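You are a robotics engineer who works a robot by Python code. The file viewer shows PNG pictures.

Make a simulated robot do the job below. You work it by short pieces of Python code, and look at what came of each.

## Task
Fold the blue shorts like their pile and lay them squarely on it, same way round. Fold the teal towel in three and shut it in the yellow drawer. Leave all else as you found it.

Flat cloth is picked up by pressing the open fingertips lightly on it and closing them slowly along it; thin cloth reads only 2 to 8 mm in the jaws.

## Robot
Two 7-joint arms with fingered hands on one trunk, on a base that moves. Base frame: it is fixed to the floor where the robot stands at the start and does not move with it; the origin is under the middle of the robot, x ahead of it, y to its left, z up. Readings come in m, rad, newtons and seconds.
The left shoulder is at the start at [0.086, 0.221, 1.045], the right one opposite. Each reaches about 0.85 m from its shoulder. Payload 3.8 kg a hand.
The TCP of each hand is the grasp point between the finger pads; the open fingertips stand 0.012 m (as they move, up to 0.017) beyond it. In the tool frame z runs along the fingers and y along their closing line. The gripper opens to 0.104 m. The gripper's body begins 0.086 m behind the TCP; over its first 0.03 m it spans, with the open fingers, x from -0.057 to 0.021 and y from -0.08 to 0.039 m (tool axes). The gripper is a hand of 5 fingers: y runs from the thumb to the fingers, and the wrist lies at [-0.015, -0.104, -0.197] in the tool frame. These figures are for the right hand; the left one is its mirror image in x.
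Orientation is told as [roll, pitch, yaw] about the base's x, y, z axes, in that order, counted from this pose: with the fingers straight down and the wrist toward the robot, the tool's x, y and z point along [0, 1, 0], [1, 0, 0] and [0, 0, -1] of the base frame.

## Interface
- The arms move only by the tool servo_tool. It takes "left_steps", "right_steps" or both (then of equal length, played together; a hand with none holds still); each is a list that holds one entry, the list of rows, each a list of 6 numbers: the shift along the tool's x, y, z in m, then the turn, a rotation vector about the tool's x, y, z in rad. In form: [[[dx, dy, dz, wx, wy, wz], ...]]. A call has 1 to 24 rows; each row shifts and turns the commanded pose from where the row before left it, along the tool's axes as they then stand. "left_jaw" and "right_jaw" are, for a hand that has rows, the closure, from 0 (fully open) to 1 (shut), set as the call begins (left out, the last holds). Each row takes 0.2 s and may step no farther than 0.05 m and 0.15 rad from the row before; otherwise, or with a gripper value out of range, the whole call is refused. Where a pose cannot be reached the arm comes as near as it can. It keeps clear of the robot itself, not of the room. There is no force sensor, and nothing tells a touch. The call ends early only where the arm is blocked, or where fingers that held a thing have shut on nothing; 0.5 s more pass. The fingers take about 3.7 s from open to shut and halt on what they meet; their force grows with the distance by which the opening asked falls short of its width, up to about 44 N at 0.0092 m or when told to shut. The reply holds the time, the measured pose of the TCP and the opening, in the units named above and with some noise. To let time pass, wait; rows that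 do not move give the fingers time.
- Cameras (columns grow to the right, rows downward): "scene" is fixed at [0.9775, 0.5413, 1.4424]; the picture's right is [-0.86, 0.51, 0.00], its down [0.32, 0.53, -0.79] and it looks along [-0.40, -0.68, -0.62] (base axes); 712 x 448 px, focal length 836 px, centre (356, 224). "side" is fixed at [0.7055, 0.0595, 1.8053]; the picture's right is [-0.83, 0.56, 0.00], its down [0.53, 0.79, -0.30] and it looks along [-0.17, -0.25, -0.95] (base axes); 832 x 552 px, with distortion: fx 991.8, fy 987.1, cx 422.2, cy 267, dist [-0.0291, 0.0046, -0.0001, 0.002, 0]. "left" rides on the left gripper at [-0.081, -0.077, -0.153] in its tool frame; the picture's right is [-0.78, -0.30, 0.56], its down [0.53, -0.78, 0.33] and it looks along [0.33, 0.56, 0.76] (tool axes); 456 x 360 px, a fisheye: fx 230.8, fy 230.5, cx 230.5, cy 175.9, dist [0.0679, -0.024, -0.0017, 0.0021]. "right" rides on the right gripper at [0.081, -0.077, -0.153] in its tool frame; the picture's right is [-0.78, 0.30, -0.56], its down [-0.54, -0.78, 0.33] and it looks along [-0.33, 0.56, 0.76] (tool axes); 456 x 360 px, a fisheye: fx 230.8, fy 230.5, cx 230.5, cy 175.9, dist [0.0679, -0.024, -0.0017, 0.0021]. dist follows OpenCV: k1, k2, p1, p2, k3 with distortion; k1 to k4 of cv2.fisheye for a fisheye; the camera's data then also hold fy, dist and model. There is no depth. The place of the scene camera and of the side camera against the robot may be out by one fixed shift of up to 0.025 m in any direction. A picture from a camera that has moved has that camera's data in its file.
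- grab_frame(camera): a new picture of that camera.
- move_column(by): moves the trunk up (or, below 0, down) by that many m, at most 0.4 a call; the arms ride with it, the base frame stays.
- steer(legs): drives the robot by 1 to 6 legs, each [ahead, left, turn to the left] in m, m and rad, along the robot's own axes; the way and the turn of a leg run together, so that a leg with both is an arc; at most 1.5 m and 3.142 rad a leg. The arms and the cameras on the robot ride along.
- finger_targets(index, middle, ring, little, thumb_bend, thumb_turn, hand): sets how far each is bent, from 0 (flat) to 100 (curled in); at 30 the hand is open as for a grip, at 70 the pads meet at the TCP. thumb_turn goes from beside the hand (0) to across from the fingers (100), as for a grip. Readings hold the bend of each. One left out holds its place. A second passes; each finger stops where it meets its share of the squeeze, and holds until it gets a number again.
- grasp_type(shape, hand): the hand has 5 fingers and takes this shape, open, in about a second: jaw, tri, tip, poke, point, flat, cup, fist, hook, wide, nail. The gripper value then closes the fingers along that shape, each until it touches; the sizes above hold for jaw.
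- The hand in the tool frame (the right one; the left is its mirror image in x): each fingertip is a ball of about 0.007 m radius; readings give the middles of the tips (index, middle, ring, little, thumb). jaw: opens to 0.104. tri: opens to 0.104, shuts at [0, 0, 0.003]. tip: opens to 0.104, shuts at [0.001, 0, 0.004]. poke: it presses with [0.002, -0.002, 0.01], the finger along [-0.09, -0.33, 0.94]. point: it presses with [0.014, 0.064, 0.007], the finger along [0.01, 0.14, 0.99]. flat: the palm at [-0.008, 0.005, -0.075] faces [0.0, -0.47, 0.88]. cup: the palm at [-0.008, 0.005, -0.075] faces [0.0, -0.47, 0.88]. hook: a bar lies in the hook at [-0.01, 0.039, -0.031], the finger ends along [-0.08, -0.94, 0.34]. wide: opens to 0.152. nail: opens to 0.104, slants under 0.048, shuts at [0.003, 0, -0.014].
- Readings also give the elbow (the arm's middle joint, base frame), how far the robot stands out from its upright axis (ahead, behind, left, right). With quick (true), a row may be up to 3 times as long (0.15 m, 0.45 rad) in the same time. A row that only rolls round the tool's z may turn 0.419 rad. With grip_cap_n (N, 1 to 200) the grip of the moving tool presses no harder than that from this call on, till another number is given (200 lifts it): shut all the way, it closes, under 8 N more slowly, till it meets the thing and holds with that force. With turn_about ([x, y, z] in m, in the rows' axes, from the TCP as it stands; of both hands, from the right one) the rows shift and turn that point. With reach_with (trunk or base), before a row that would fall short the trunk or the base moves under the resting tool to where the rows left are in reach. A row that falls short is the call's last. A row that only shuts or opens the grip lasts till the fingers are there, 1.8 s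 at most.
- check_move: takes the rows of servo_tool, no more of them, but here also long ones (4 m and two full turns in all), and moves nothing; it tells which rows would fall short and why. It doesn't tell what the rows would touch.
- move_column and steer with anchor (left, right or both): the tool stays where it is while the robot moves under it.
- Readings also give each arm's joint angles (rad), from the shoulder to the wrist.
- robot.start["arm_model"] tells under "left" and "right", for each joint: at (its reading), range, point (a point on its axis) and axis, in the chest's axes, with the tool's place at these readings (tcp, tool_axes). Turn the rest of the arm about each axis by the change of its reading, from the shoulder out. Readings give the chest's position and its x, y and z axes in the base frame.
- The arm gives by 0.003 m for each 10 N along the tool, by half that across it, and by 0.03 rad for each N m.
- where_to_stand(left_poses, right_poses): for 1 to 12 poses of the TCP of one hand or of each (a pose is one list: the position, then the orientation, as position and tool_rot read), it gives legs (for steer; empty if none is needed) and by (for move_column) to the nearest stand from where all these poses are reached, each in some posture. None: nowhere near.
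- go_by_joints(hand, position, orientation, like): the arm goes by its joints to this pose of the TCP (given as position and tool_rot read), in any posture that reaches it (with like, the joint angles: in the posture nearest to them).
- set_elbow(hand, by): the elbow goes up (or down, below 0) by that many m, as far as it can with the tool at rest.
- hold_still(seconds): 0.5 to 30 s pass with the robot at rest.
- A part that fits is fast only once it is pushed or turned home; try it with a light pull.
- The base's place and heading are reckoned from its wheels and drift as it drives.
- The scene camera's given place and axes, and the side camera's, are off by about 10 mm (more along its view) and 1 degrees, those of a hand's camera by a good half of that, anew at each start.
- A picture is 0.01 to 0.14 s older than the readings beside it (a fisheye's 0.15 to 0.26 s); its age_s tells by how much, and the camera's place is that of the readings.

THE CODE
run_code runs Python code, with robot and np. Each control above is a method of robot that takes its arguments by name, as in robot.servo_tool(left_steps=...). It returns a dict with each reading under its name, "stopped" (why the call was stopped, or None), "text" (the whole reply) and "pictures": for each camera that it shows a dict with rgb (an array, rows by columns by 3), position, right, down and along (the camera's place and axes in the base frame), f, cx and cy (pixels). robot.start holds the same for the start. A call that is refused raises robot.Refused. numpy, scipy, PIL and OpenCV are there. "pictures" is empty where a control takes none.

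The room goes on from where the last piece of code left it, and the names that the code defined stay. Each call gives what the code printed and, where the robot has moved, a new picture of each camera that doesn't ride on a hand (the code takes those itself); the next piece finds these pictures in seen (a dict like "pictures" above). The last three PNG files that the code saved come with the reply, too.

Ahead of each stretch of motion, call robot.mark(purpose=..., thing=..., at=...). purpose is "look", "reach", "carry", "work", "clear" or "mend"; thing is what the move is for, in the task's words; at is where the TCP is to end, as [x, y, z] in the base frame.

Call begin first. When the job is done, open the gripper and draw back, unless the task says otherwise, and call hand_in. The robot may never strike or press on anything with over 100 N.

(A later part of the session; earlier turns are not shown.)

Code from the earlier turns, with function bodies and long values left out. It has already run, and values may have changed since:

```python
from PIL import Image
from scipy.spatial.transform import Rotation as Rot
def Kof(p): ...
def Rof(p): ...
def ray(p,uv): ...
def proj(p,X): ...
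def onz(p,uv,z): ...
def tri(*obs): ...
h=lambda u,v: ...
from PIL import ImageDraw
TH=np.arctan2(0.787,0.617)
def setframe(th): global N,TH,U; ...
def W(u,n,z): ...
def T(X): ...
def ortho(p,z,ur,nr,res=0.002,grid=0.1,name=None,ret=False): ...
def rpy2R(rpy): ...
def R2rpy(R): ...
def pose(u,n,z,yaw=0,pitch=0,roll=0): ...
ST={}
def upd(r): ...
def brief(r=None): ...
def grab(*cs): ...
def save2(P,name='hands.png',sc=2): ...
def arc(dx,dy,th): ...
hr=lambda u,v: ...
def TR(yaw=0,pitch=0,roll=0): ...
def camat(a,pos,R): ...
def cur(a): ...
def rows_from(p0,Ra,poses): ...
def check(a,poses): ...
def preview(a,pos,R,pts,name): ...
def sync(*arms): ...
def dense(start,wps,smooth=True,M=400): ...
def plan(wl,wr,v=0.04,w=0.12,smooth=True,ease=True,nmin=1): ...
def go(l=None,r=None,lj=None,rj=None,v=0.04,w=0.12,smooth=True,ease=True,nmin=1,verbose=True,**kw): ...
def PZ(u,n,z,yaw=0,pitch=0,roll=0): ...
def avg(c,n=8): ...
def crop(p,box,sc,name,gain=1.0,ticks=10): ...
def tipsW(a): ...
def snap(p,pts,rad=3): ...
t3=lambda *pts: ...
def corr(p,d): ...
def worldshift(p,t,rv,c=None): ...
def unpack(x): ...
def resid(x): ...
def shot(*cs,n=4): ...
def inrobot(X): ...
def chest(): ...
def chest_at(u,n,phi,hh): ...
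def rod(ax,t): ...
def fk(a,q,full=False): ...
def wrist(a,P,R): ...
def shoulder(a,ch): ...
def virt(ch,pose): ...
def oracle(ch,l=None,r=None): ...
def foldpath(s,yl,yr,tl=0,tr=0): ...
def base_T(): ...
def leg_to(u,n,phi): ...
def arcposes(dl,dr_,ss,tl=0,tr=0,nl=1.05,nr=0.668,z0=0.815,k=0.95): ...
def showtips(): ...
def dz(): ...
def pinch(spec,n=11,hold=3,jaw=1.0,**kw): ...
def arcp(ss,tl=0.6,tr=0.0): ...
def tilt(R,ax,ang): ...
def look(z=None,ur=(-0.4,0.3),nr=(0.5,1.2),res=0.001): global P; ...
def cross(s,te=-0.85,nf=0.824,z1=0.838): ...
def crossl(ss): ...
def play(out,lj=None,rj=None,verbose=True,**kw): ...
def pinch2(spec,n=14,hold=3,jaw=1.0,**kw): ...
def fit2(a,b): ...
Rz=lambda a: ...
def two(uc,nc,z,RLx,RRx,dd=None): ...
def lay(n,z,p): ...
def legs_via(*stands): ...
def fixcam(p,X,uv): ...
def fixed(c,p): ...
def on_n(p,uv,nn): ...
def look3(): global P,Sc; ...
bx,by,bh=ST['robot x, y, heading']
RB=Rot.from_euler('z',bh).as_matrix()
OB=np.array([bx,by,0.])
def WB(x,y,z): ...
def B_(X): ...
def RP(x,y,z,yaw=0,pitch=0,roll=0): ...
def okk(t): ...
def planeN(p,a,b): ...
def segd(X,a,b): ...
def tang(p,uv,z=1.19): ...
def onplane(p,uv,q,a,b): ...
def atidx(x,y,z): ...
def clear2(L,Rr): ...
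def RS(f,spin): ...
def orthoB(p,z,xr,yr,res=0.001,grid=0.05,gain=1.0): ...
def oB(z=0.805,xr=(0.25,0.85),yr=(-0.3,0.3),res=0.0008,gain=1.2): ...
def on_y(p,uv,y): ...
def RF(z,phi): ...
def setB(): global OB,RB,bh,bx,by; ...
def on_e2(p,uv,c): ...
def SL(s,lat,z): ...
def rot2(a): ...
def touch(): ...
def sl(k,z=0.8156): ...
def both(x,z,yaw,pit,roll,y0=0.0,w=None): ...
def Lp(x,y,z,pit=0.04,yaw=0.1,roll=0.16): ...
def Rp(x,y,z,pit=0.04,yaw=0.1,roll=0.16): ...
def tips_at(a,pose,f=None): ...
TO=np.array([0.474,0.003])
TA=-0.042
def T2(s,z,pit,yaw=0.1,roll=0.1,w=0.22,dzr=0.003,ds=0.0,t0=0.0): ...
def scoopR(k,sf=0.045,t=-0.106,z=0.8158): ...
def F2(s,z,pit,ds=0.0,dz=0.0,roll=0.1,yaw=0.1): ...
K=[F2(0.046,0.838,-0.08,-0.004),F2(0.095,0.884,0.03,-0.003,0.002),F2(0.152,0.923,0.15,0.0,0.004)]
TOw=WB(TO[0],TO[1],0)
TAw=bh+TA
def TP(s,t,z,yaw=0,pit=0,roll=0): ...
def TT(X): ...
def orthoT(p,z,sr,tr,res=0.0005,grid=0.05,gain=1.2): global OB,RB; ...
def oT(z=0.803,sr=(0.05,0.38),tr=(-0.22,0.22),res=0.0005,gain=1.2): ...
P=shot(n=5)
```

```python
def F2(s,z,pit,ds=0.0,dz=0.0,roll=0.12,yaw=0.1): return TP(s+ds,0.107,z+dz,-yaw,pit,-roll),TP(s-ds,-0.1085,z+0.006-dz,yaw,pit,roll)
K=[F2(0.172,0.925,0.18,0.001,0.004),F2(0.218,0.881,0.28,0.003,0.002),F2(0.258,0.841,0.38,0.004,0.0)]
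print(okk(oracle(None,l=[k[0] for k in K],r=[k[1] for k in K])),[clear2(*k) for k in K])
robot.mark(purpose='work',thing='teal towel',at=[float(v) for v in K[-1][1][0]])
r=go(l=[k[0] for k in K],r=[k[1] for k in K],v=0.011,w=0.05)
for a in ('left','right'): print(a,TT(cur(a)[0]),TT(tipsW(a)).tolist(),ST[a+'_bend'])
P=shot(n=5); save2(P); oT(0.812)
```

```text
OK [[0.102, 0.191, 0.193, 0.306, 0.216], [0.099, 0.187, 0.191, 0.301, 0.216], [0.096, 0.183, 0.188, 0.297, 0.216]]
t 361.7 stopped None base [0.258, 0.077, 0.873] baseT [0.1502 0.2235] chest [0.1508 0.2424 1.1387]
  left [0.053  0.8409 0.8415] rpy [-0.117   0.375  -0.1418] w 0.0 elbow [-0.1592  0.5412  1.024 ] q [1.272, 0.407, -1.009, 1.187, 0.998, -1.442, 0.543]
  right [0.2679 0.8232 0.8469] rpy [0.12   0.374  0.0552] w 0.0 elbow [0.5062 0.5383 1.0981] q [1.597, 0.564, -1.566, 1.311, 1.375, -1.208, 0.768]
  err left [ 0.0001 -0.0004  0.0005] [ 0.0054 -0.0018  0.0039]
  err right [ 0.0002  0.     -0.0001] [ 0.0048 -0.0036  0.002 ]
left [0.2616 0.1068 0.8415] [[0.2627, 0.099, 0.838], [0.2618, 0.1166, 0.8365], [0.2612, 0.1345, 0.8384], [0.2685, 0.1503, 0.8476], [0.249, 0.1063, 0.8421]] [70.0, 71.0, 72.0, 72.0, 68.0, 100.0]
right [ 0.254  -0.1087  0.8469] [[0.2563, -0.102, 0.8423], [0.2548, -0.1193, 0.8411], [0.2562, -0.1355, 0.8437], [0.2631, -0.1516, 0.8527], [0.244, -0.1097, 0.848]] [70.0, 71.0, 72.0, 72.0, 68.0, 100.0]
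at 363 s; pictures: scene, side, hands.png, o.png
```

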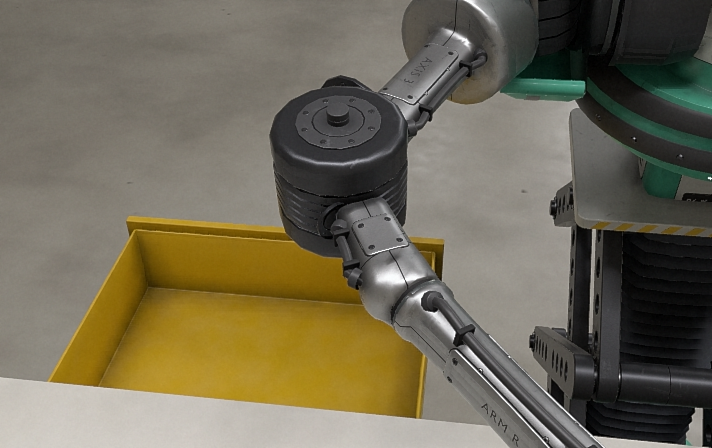

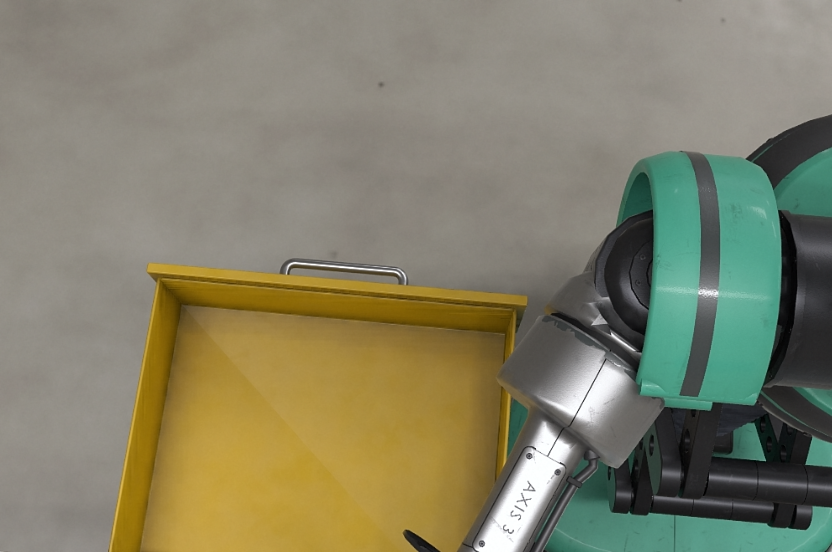

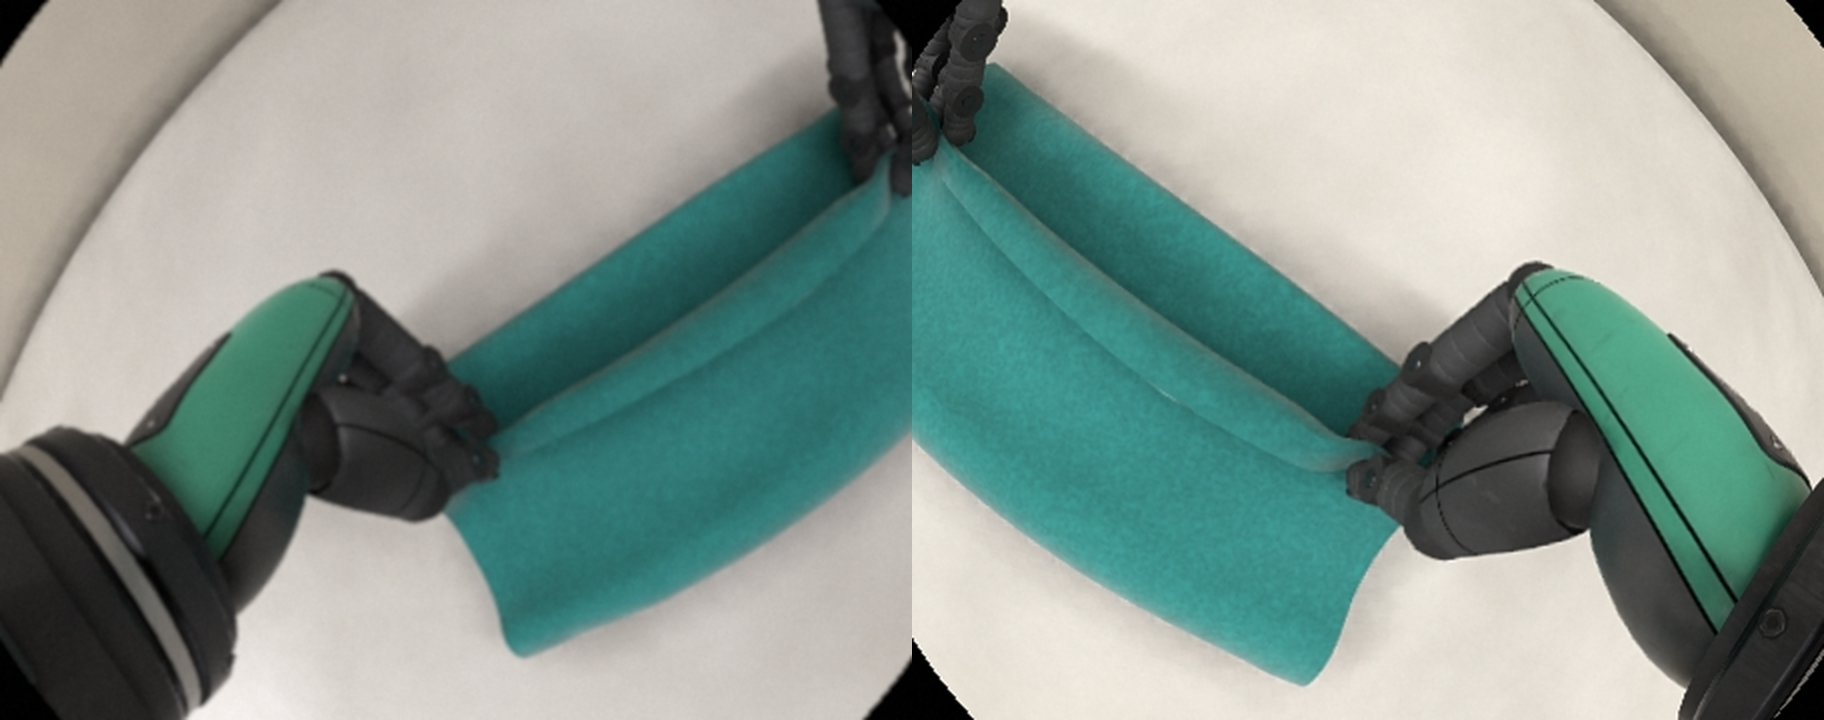

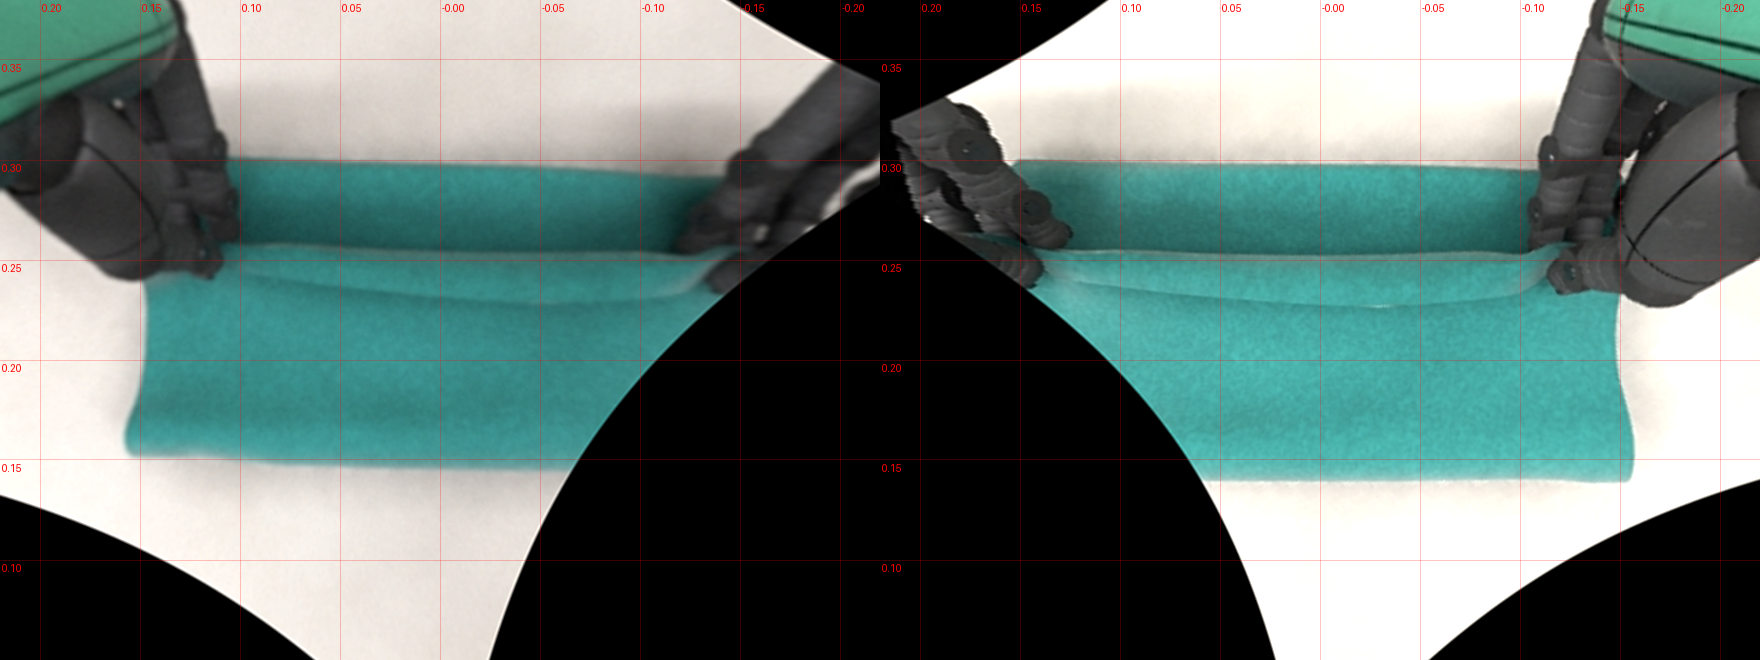

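```python
K=[F2(0.263,0.848,0.33,0.003),F2(0.276,0.864,0.18,0.0)]
robot.mark(purpose='clear',thing='teal towel',at=[float(v) for v in K[-1][1][0]])
out=plan([k[0] for k in K],[k[1] for k in K],nmin=12,ease=False,v=0.003,w=0.03)
print(len(out['left']))
r=play(out,lj=0.4,rj=0.4)
for a in ('left','right'): print(a,TT(cur(a)[0]),TT(tipsW(a)).tolist(),ST[a+'_fingertips'])
P=shot(n=5); save2(P); oT(0.812)
```

```text
12
t 365.9 stopped None base [0.258, 0.077, 0.873] baseT [0.1502 0.2235] chest [0.1508 0.2427 1.1387]
  left [0.0534 0.8554 0.8643] rpy [-0.117   0.182  -0.1448] w 0.0613 elbow [-0.1838  0.5299  1.0199] q [1.234, 0.492, -0.986, 1.368, 0.908, -1.333, 0.609]
  right [0.2684 0.8455 0.8696] rpy [0.117  0.176  0.0552] w 0.0616 elbow [0.5242 0.5291 1.104 ] q [1.613, 0.632, -1.559, 1.438, 1.216, -1.098, 0.864]
  err left [-0.      0.0002  0.0003] [0.0008 0.0035 0.0015]
  err right [-0.0004  0.0003 -0.0004] [ 0.0015 -0.0047  0.0025]
left [0.2762 0.107  0.8643] [[0.3124, 0.0961, 0.8544], [0.3135, 0.1139, 0.8522], [0.3158, 0.1313, 0.854], [0.3221, 0.1456, 0.8647], [0.2383, 0.1103, 0.868]] [[-0.0069, 0.0383, 0.0039], [0.011, 0.0381, 0.004], [0.0282, 0.0383, 0.0001], [0.0416, 0.0412, -0.0129], [-0.0001, -0.038, 0.0033]]
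right [ 0.2763 -0.1081  0.8696] [[0.3125, -0.0983, 0.8597], [0.3137, -0.1147, 0.8564], [0.3169, -0.1319, 0.8582], [0.3225, -0.1483, 0.8693], [0.2384, -0.1114, 0.8742]] [[0.0057, 0.0382, 0.004], [-0.011, 0.0383, 0.0053], [-0.0281, 0.0394, 0.0013], [-0.0436, 0.0413, -0.0122], [0.0003, -0.0383, 0.0022]]
at 366 s; pictures: scene, side, hands.png, o.png
```

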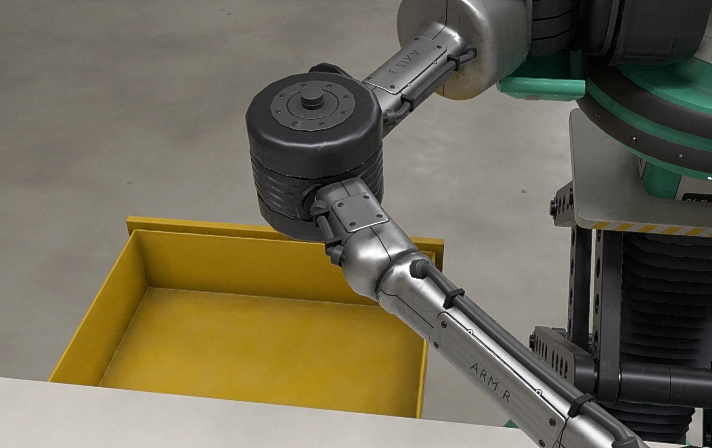

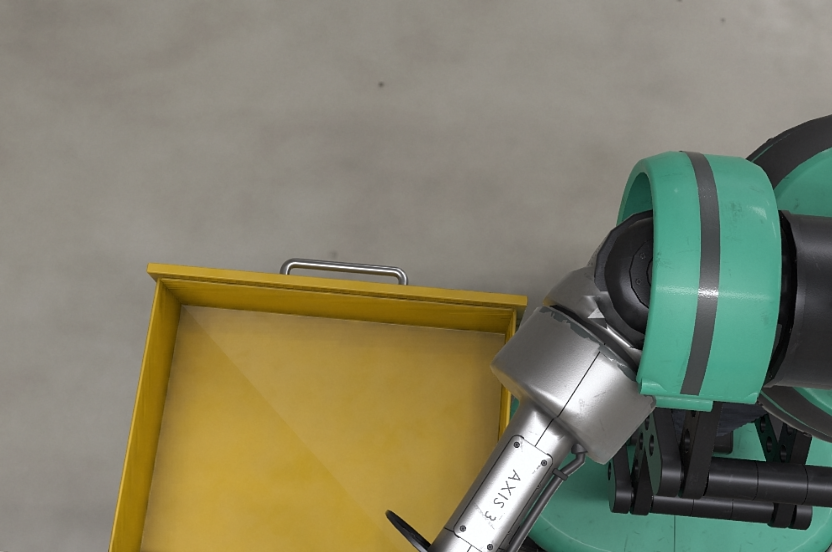

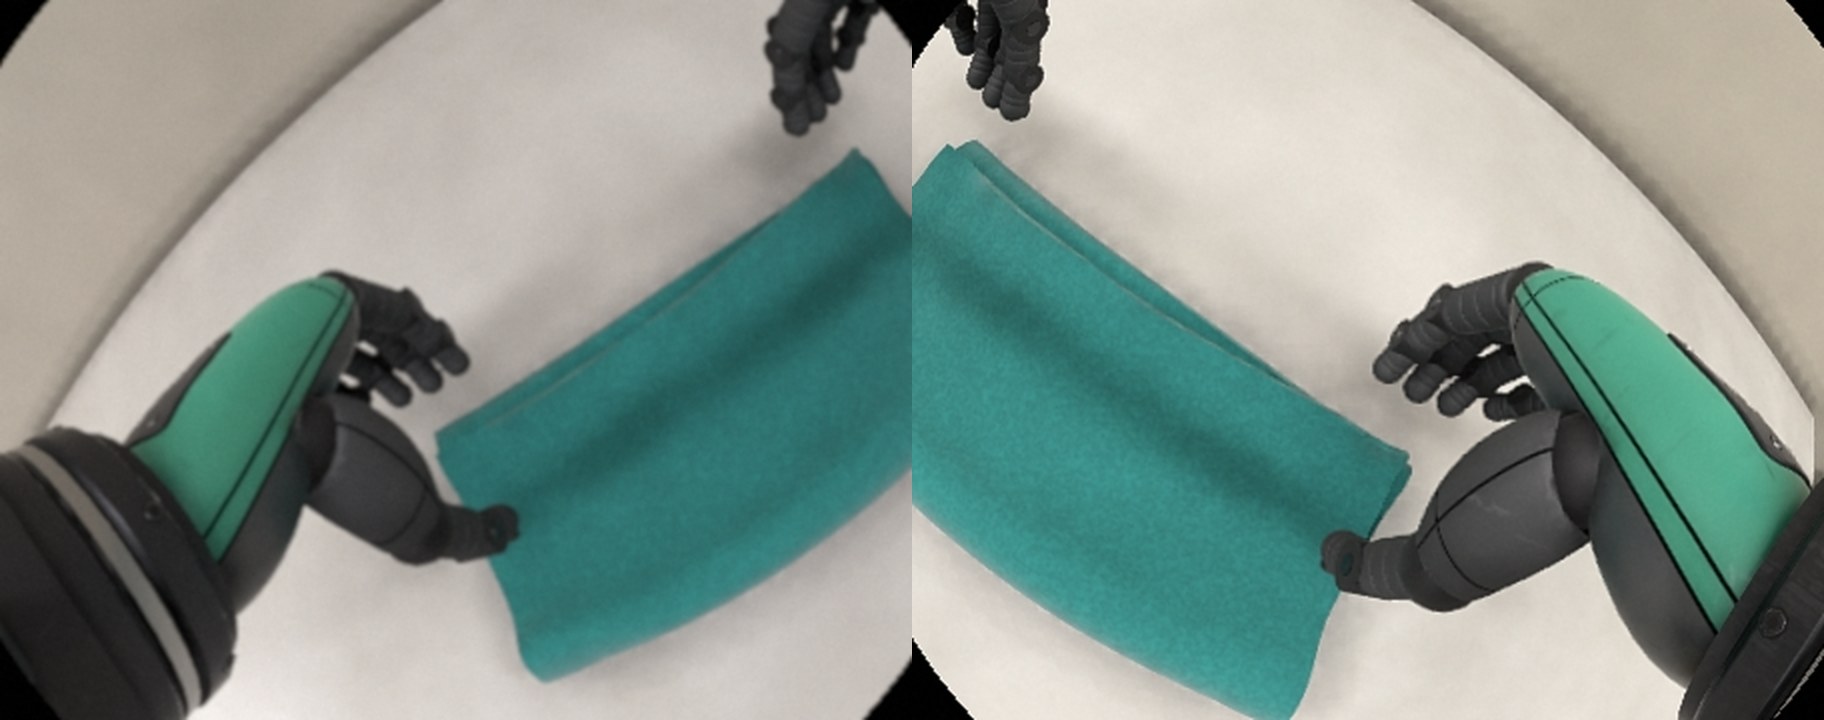

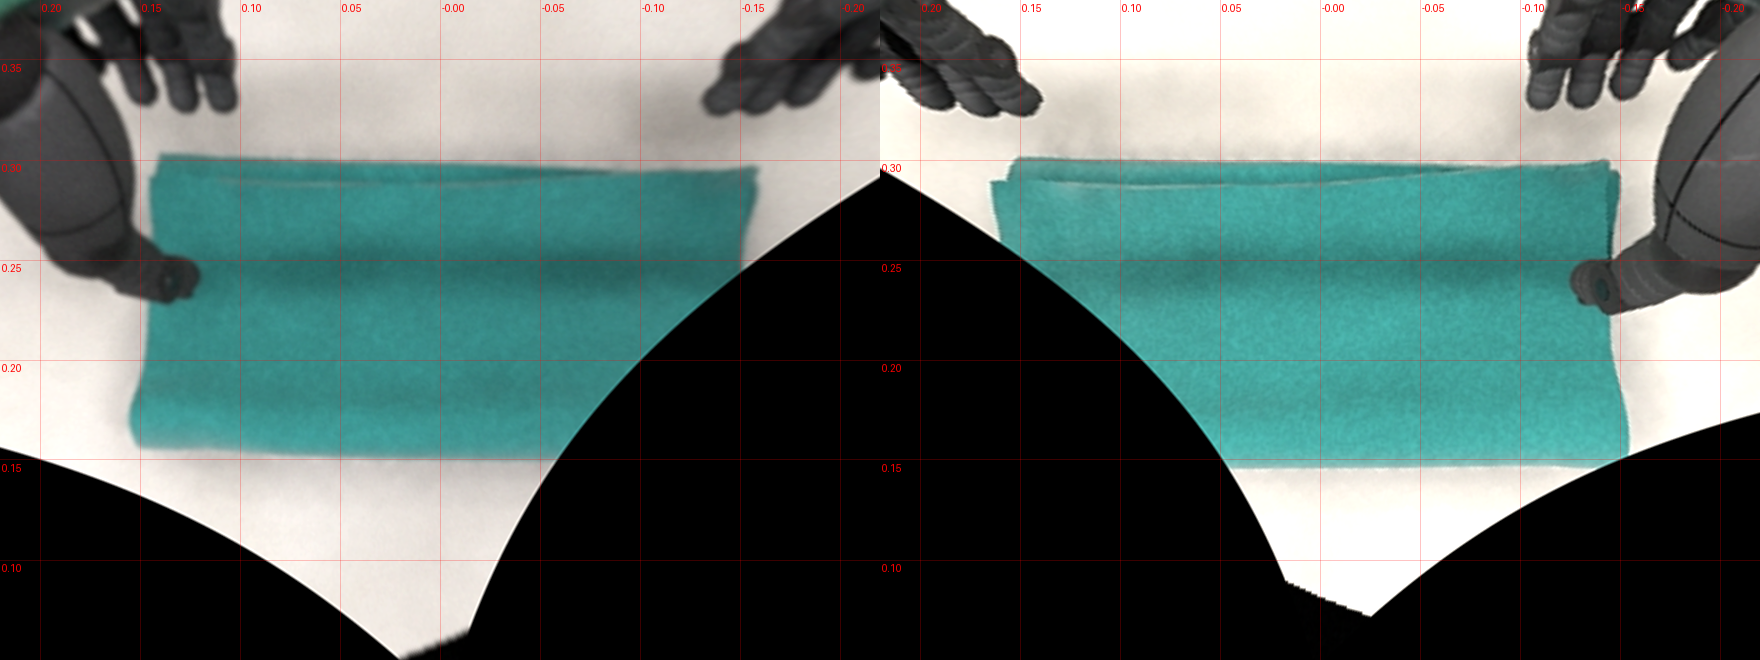

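```python
def scoop2(k,st=0.244,z=0.8152,dzr=0.005):
    hs=0.038-0.028*k; pit=min(0.33,0.008/(2*hs))
    s=st+hs*np.cos(pit)+0.003*np.sin(pit)
    return TP(s+0.001,0.1025,z,-0.1,pit,-0.13),TP(s-0.001,-0.1025,z+dzr,0.1,pit,0.13)
S0=scoop2(0); S1=scoop2(1)
M=(TP(0.284,0.1035,0.84,-0.1,0.13,-0.13),TP(0.282,-0.1035,0.845,0.1,0.13,0.13))
print(okk(oracle(None,l=[M[0],S0[0],S1[0]],r=[M[1],S0[1],S1[1]])),clear2(*S0),clear2(*S1))
f0={a:np.array(ST[a+'_fingertips']) for a in('left','right')}
robot.mark(purpose='reach',thing='teal towel',at=[float(v) for v in S0[1][0]])
r=go(l=[M[0],S0[0]],r=[M[1],S0[1]],v=0.008)
touch()
for a in ('left','right'): print(a,TT(cur(a)[0]),TT(tipsW(a)).tolist())
P=shot(n=5); save2(P)
```

```text
OK [0.098, 0.185, 0.189, 0.302, 0.205] [0.09, 0.178, 0.182, 0.293, 0.205]
t 367.9 stopped None base [0.258, 0.077, 0.873] baseT [0.1502 0.2235] chest [0.1512 0.2414 1.1387]
  left [0.0582 0.8623 0.8165] rpy [-0.126   0.103  -0.1488] w 0.0613 elbow [-0.1864  0.5189  1.0012] q [1.159, 0.504, -1.033, 1.361, 0.833, -1.157, 0.635]
  right [0.263  0.8511 0.8222] rpy [0.133  0.101  0.0572] w 0.0613 elbow [0.5235 0.5268 1.0848] q [1.546, 0.628, -1.618, 1.438, 1.091, -0.942, 0.951]
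  err left [-0.0001  0.0002  0.0013] [ 0.0045  0.001  -0.0024]
  err right [0.     0.0005 0.002 ] [ 0.0052 -0.0001  0.0037]
left dtips [[0.0, 0.0, 0.0], [0.0, 0.0, 0.0], [0.0, 0.0, 0.0], [0.0, 0.0, 0.0], [0.0, 0.0, 0.0]] z [0.8096 0.8073 0.8089 0.8198 0.8172] zerr 1.3
right dtips [[0.0, 0.0, 0.0], [-0.4, -0.1, -1.8], [0.0, 0.0, 0.0], [0.0, 0.0, 0.0], [0.0, 0.0, 0.0]] z [0.8152 0.8134 0.8132 0.8243 0.8239] zerr 2.0
left [0.2833 0.1026 0.8165] [[0.3201, 0.0914, 0.8096], [0.3215, 0.1091, 0.8073], [0.3237, 0.1266, 0.8089], [0.3292, 0.141, 0.8198], [0.2453, 0.106, 0.8172]]
right [ 0.2816 -0.1025  0.8222] [[0.3185, -0.0924, 0.8152], [0.32, -0.1094, 0.8134], [0.323, -0.126, 0.8132], [0.3278, -0.1428, 0.8243], [0.2434, -0.1059, 0.8239]]
at 368 s; pictures: scene, side, hands.png
```

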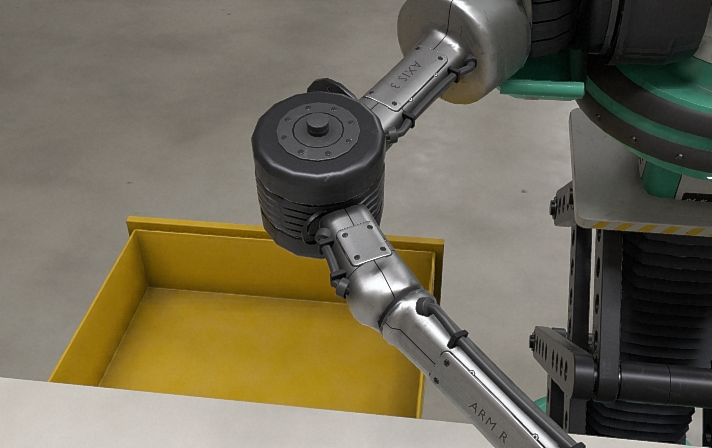

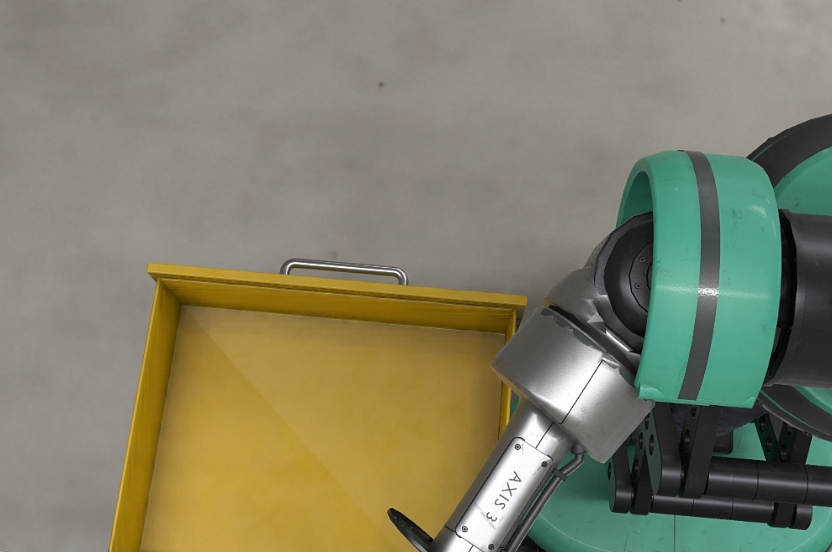

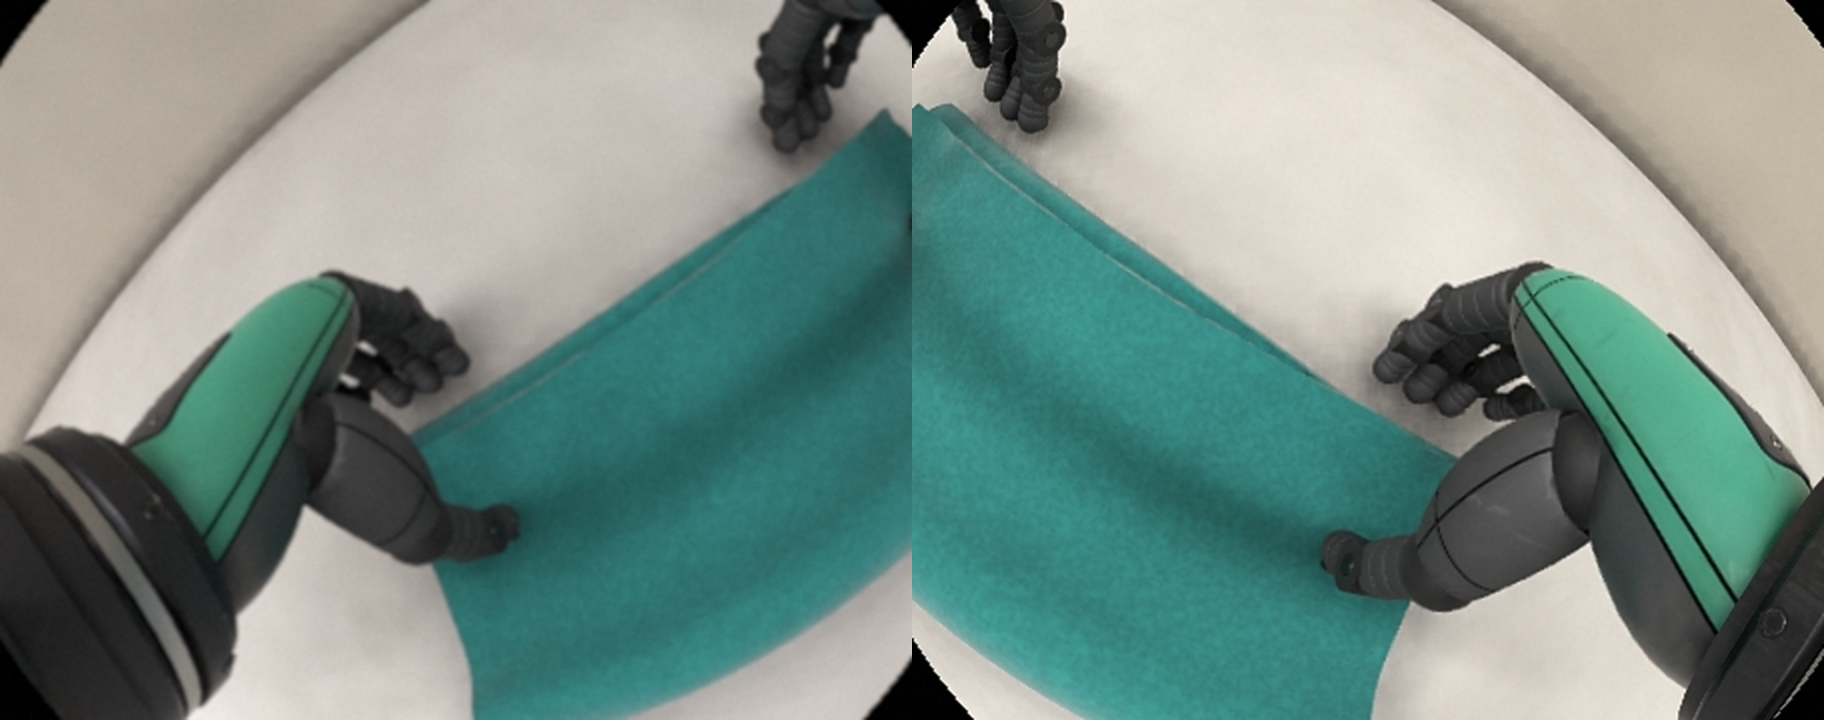

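```python
Sq=[scoop2(min(i/11,1),z=0.8148) for i in range(1,15)]
robot.mark(purpose='reach',thing='teal towel',at=[float(v) for v in Sq[-1][1][0]])
r=play({'left':[s[0] for s in Sq],'right':[s[1] for s in Sq]},lj=1.0,rj=1.0)
for a in ('left','right'): print(a,TT(cur(a)[0]),TT(tipsW(a)).tolist(),ST[a+'_fingertips'],ST[a+'_bend'])
P=shot(n=5); save2(P); oT(0.812)
```

```text
t 371.2 stopped None base [0.2579, 0.077, 0.873] baseT [0.1501 0.2234] chest [0.1509 0.2423 1.1384]
  left [0.0572 0.8345 0.8149] rpy [-0.128   0.33   -0.1508] w 0.0 elbow [-0.1696  0.5313  1.009 ] q [1.21, 0.443, -1.026, 1.258, 0.967, -1.36, 0.578]
  right [0.2616 0.8223 0.8207] rpy [0.129  0.33   0.0522] w 0.0 elbow [0.5087 0.5353 1.0859] q [1.553, 0.572, -1.583, 1.346, 1.306, -1.127, 0.822]
  err left [0.0002 0.     0.0001] [ 0.0014  0.0013 -0.0046]
  err right [-0.0001 -0.0006  0.0009] [-0.0006 -0.0008 -0.0007]
left [0.2555 0.1023 0.8149] [[0.258, 0.0966, 0.8095], [0.2583, 0.1134, 0.8074], [0.2576, 0.1292, 0.8108], [0.263, 0.1451, 0.8211], [0.2412, 0.1032, 0.8169]] [[-0.0049, 0.0047, 0.0048], [0.012, 0.004, 0.0051], [0.0272, 0.0007, 0.0006], [0.0421, 0.0009, -0.0123], [-0.0003, -0.0142, 0.0028]] [69.0, 70.0, 72.0, 72.0, 65.0, 100.0]
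right [ 0.2528 -0.1024  0.8207] [[0.2533, -0.0958, 0.8174], [0.2549, -0.1133, 0.8141], [0.2553, -0.1308, 0.8164], [0.2611, -0.1451, 0.8262], [0.2365, -0.104, 0.823]] [[0.0061, 0.0022, 0.0036], [-0.0117, 0.0031, 0.0044], [-0.0288, 0.0011, 0.0005], [-0.0421, 0.002, -0.012], [-0.0004, -0.0162, 0.0031]] [70.0, 71.0, 71.0, 72.0, 64.0, 100.0]
at 371 s; pictures: scene, side, hands.png, o.png
```

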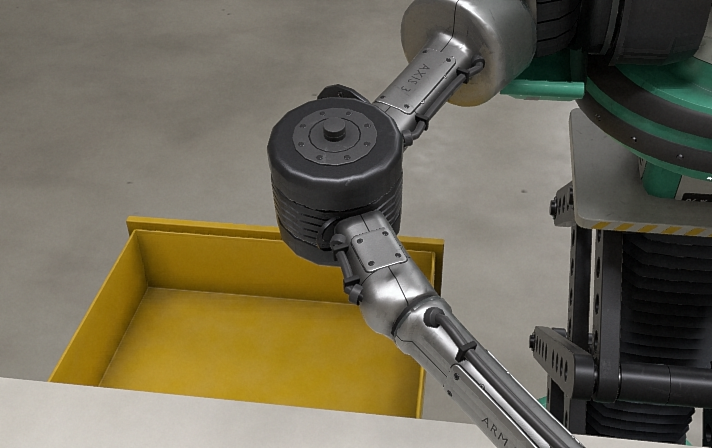

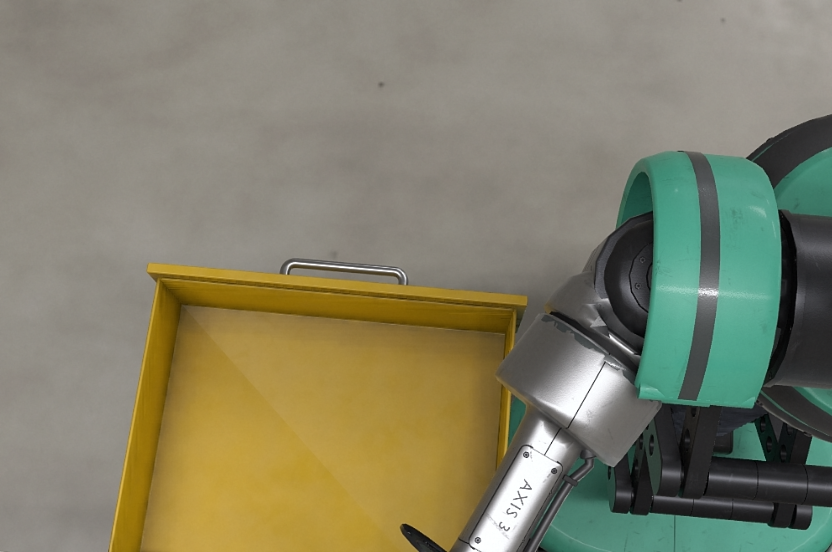

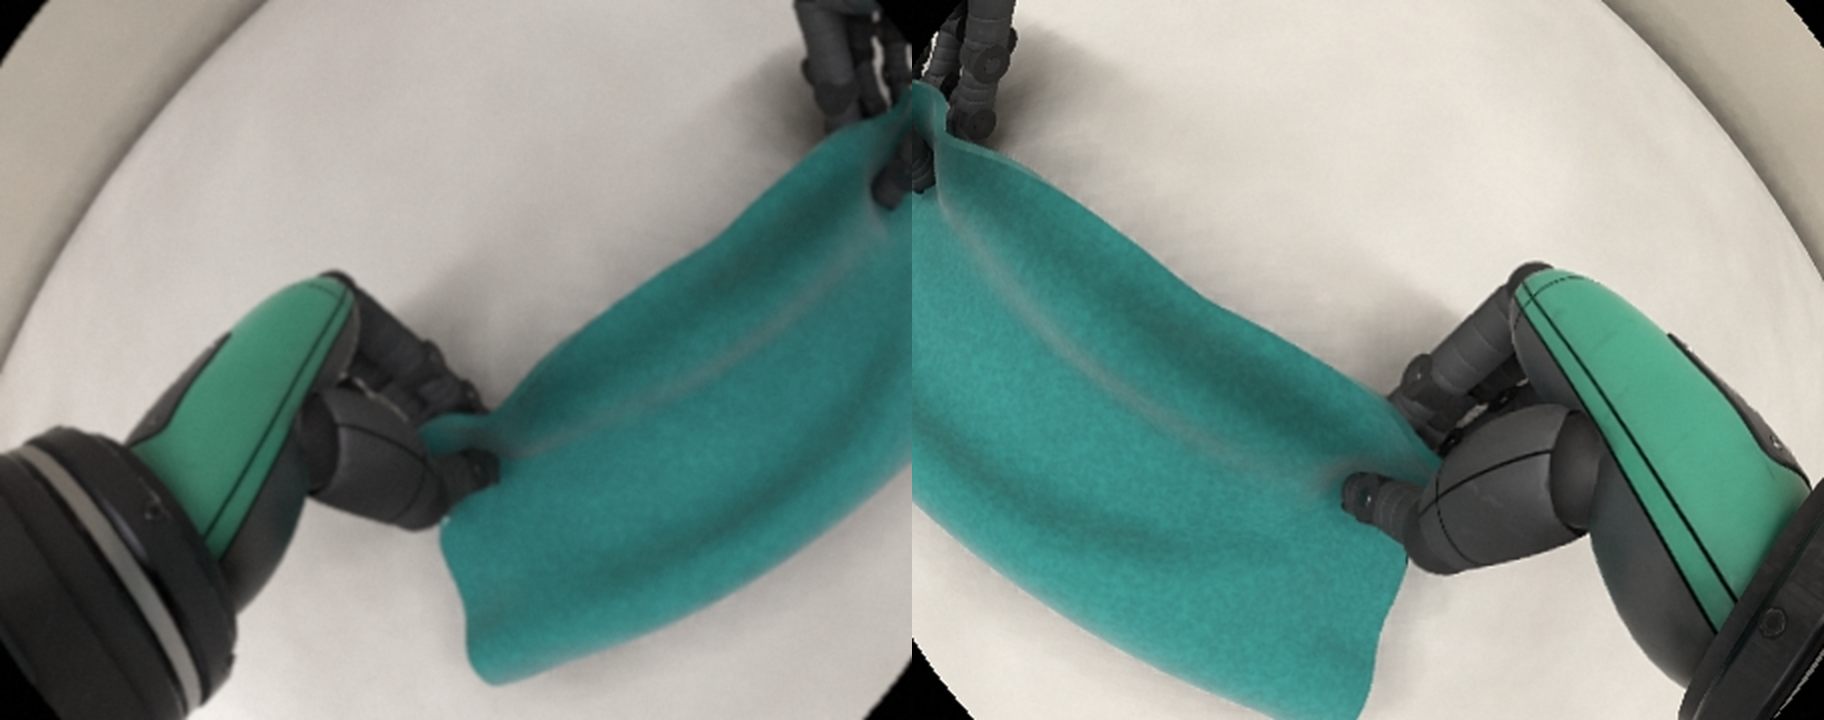

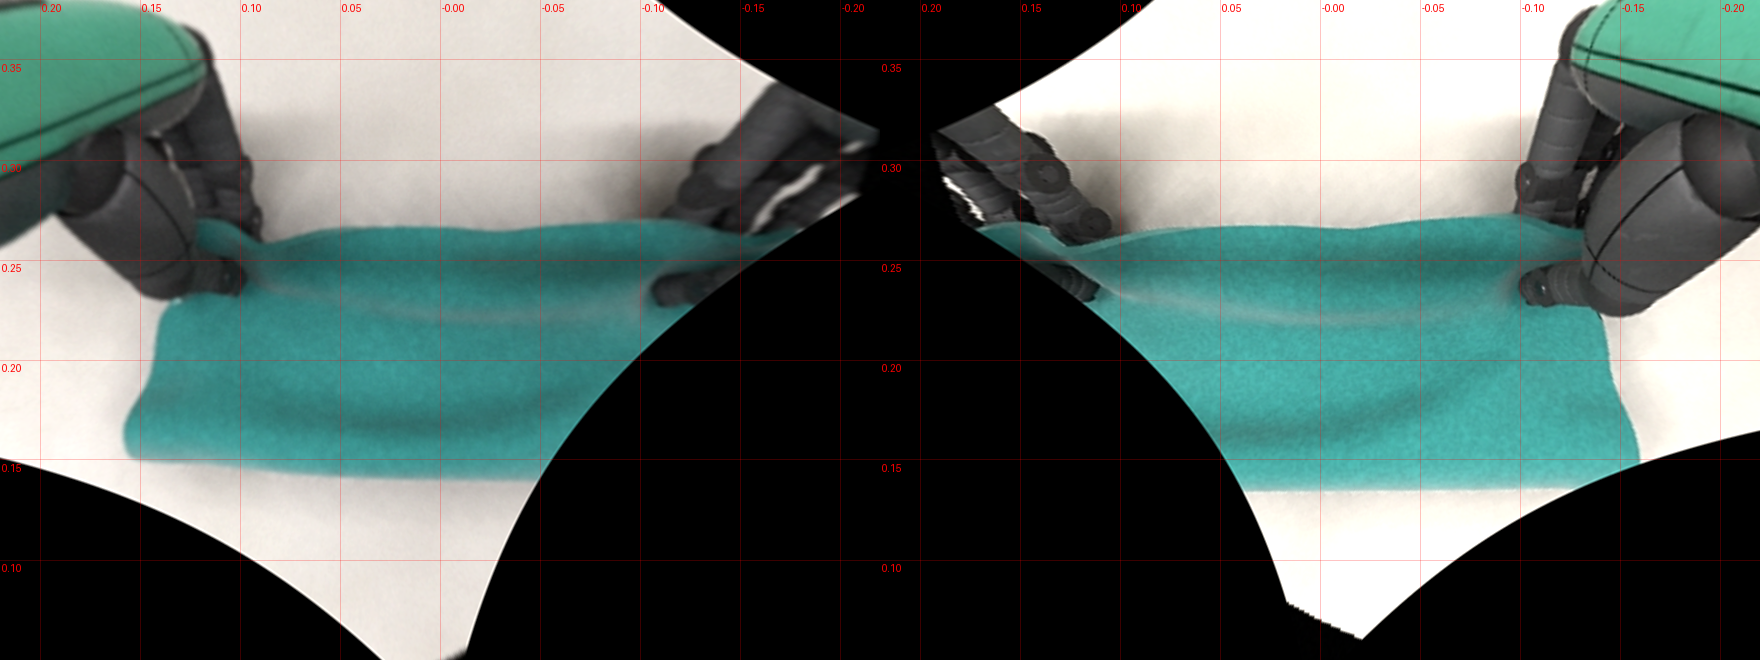

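```python
print(T([0,0,0]))
def hyp(pose,u,n,dz=0.0,phi=0.0):
    Rh=Rot.from_euler('z',TH+phi).as_matrix(); Oh=W(u,n,dz)
    return (OB+RB@(Rh.T@(pose[0]-Oh)),RB@Rh.T@pose[1])
def D2(n,z,pit,u=0.64,w=0.205,yaw=0.1,roll=0.13): return PZ(u-w/2,n,z,-yaw,pit,-roll),PZ(u+w/2,n,z+0.005,yaw,pit,roll)
for (u,n,dz) in [(0.62,-0.16,0),(0.60,-0.2,0),(0.60,-0.2,-0.06),(0.60,-0.24,-0.06)]:
    res=[]
    for (nn,z,pit) in [(0.31,0.96,0.05),(0.30,0.79,0.05),(0.41,0.69,0.2),(0.42,0.70,0.3),(0.40,0.86,0.0)]:
        L,Rr=D2(nn,z,pit); res.append(okk(oracle(None,l=[hyp(L,u,n,dz)],r=[hyp(Rr,u,n,dz)]))[:50])
    print(u,n,dz,res)
for j in robot.start['arm_model']['right']['joints'] if 'joints' in robot.start['arm_model']['right'] else []: print(j['range'])
Sc=fixed('scene',robot.grab_frame(camera='scene')['pictures']['scene']); Sd=fixed('side',robot.grab_frame(camera='side')['pictures']['side'])
for nm,p in (('sc',Sc),('sd',Sd)):
    I=Image.fromarray(p['rgb']).resize((p['rgb'].shape[1]*2,p['rgb'].shape[0]*2)); d=ImageDraw.Draw(I)
    for z in (0.0,):
        c=[(0.28,0.01),(0.92,0.01),(0.92,-0.58),(0.28,-0.58),(0.28,0.01)]
        X=np.array([W(*(np.array(c[i])*(1-t)+np.array(c[i+1])*t),z) for i in range(4) for t in np.linspace(0,1,10)])
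        d.line([tuple(v) for v in proj(p,X)*2],fill=(255,0,0),width=2)
    I.save(nm+'.png')
```

```text
[0. 0. 0.]
0.62 -0.16 0 ['OK', 'OK', 'OK', 'OK', 'OK']
0.6 -0.2 0 ['OK', 'OK', 'OK', 'OK', 'OK']
0.6 -0.2 -0.06 ['OK', 'OK', 'OK', 'OK', 'OK']
0.6 -0.24 -0.06 ['OK', 'OK', 'OK', 'OK', 'OK']
at 371 s; pictures: scene, side, sc.png, sd.png
```

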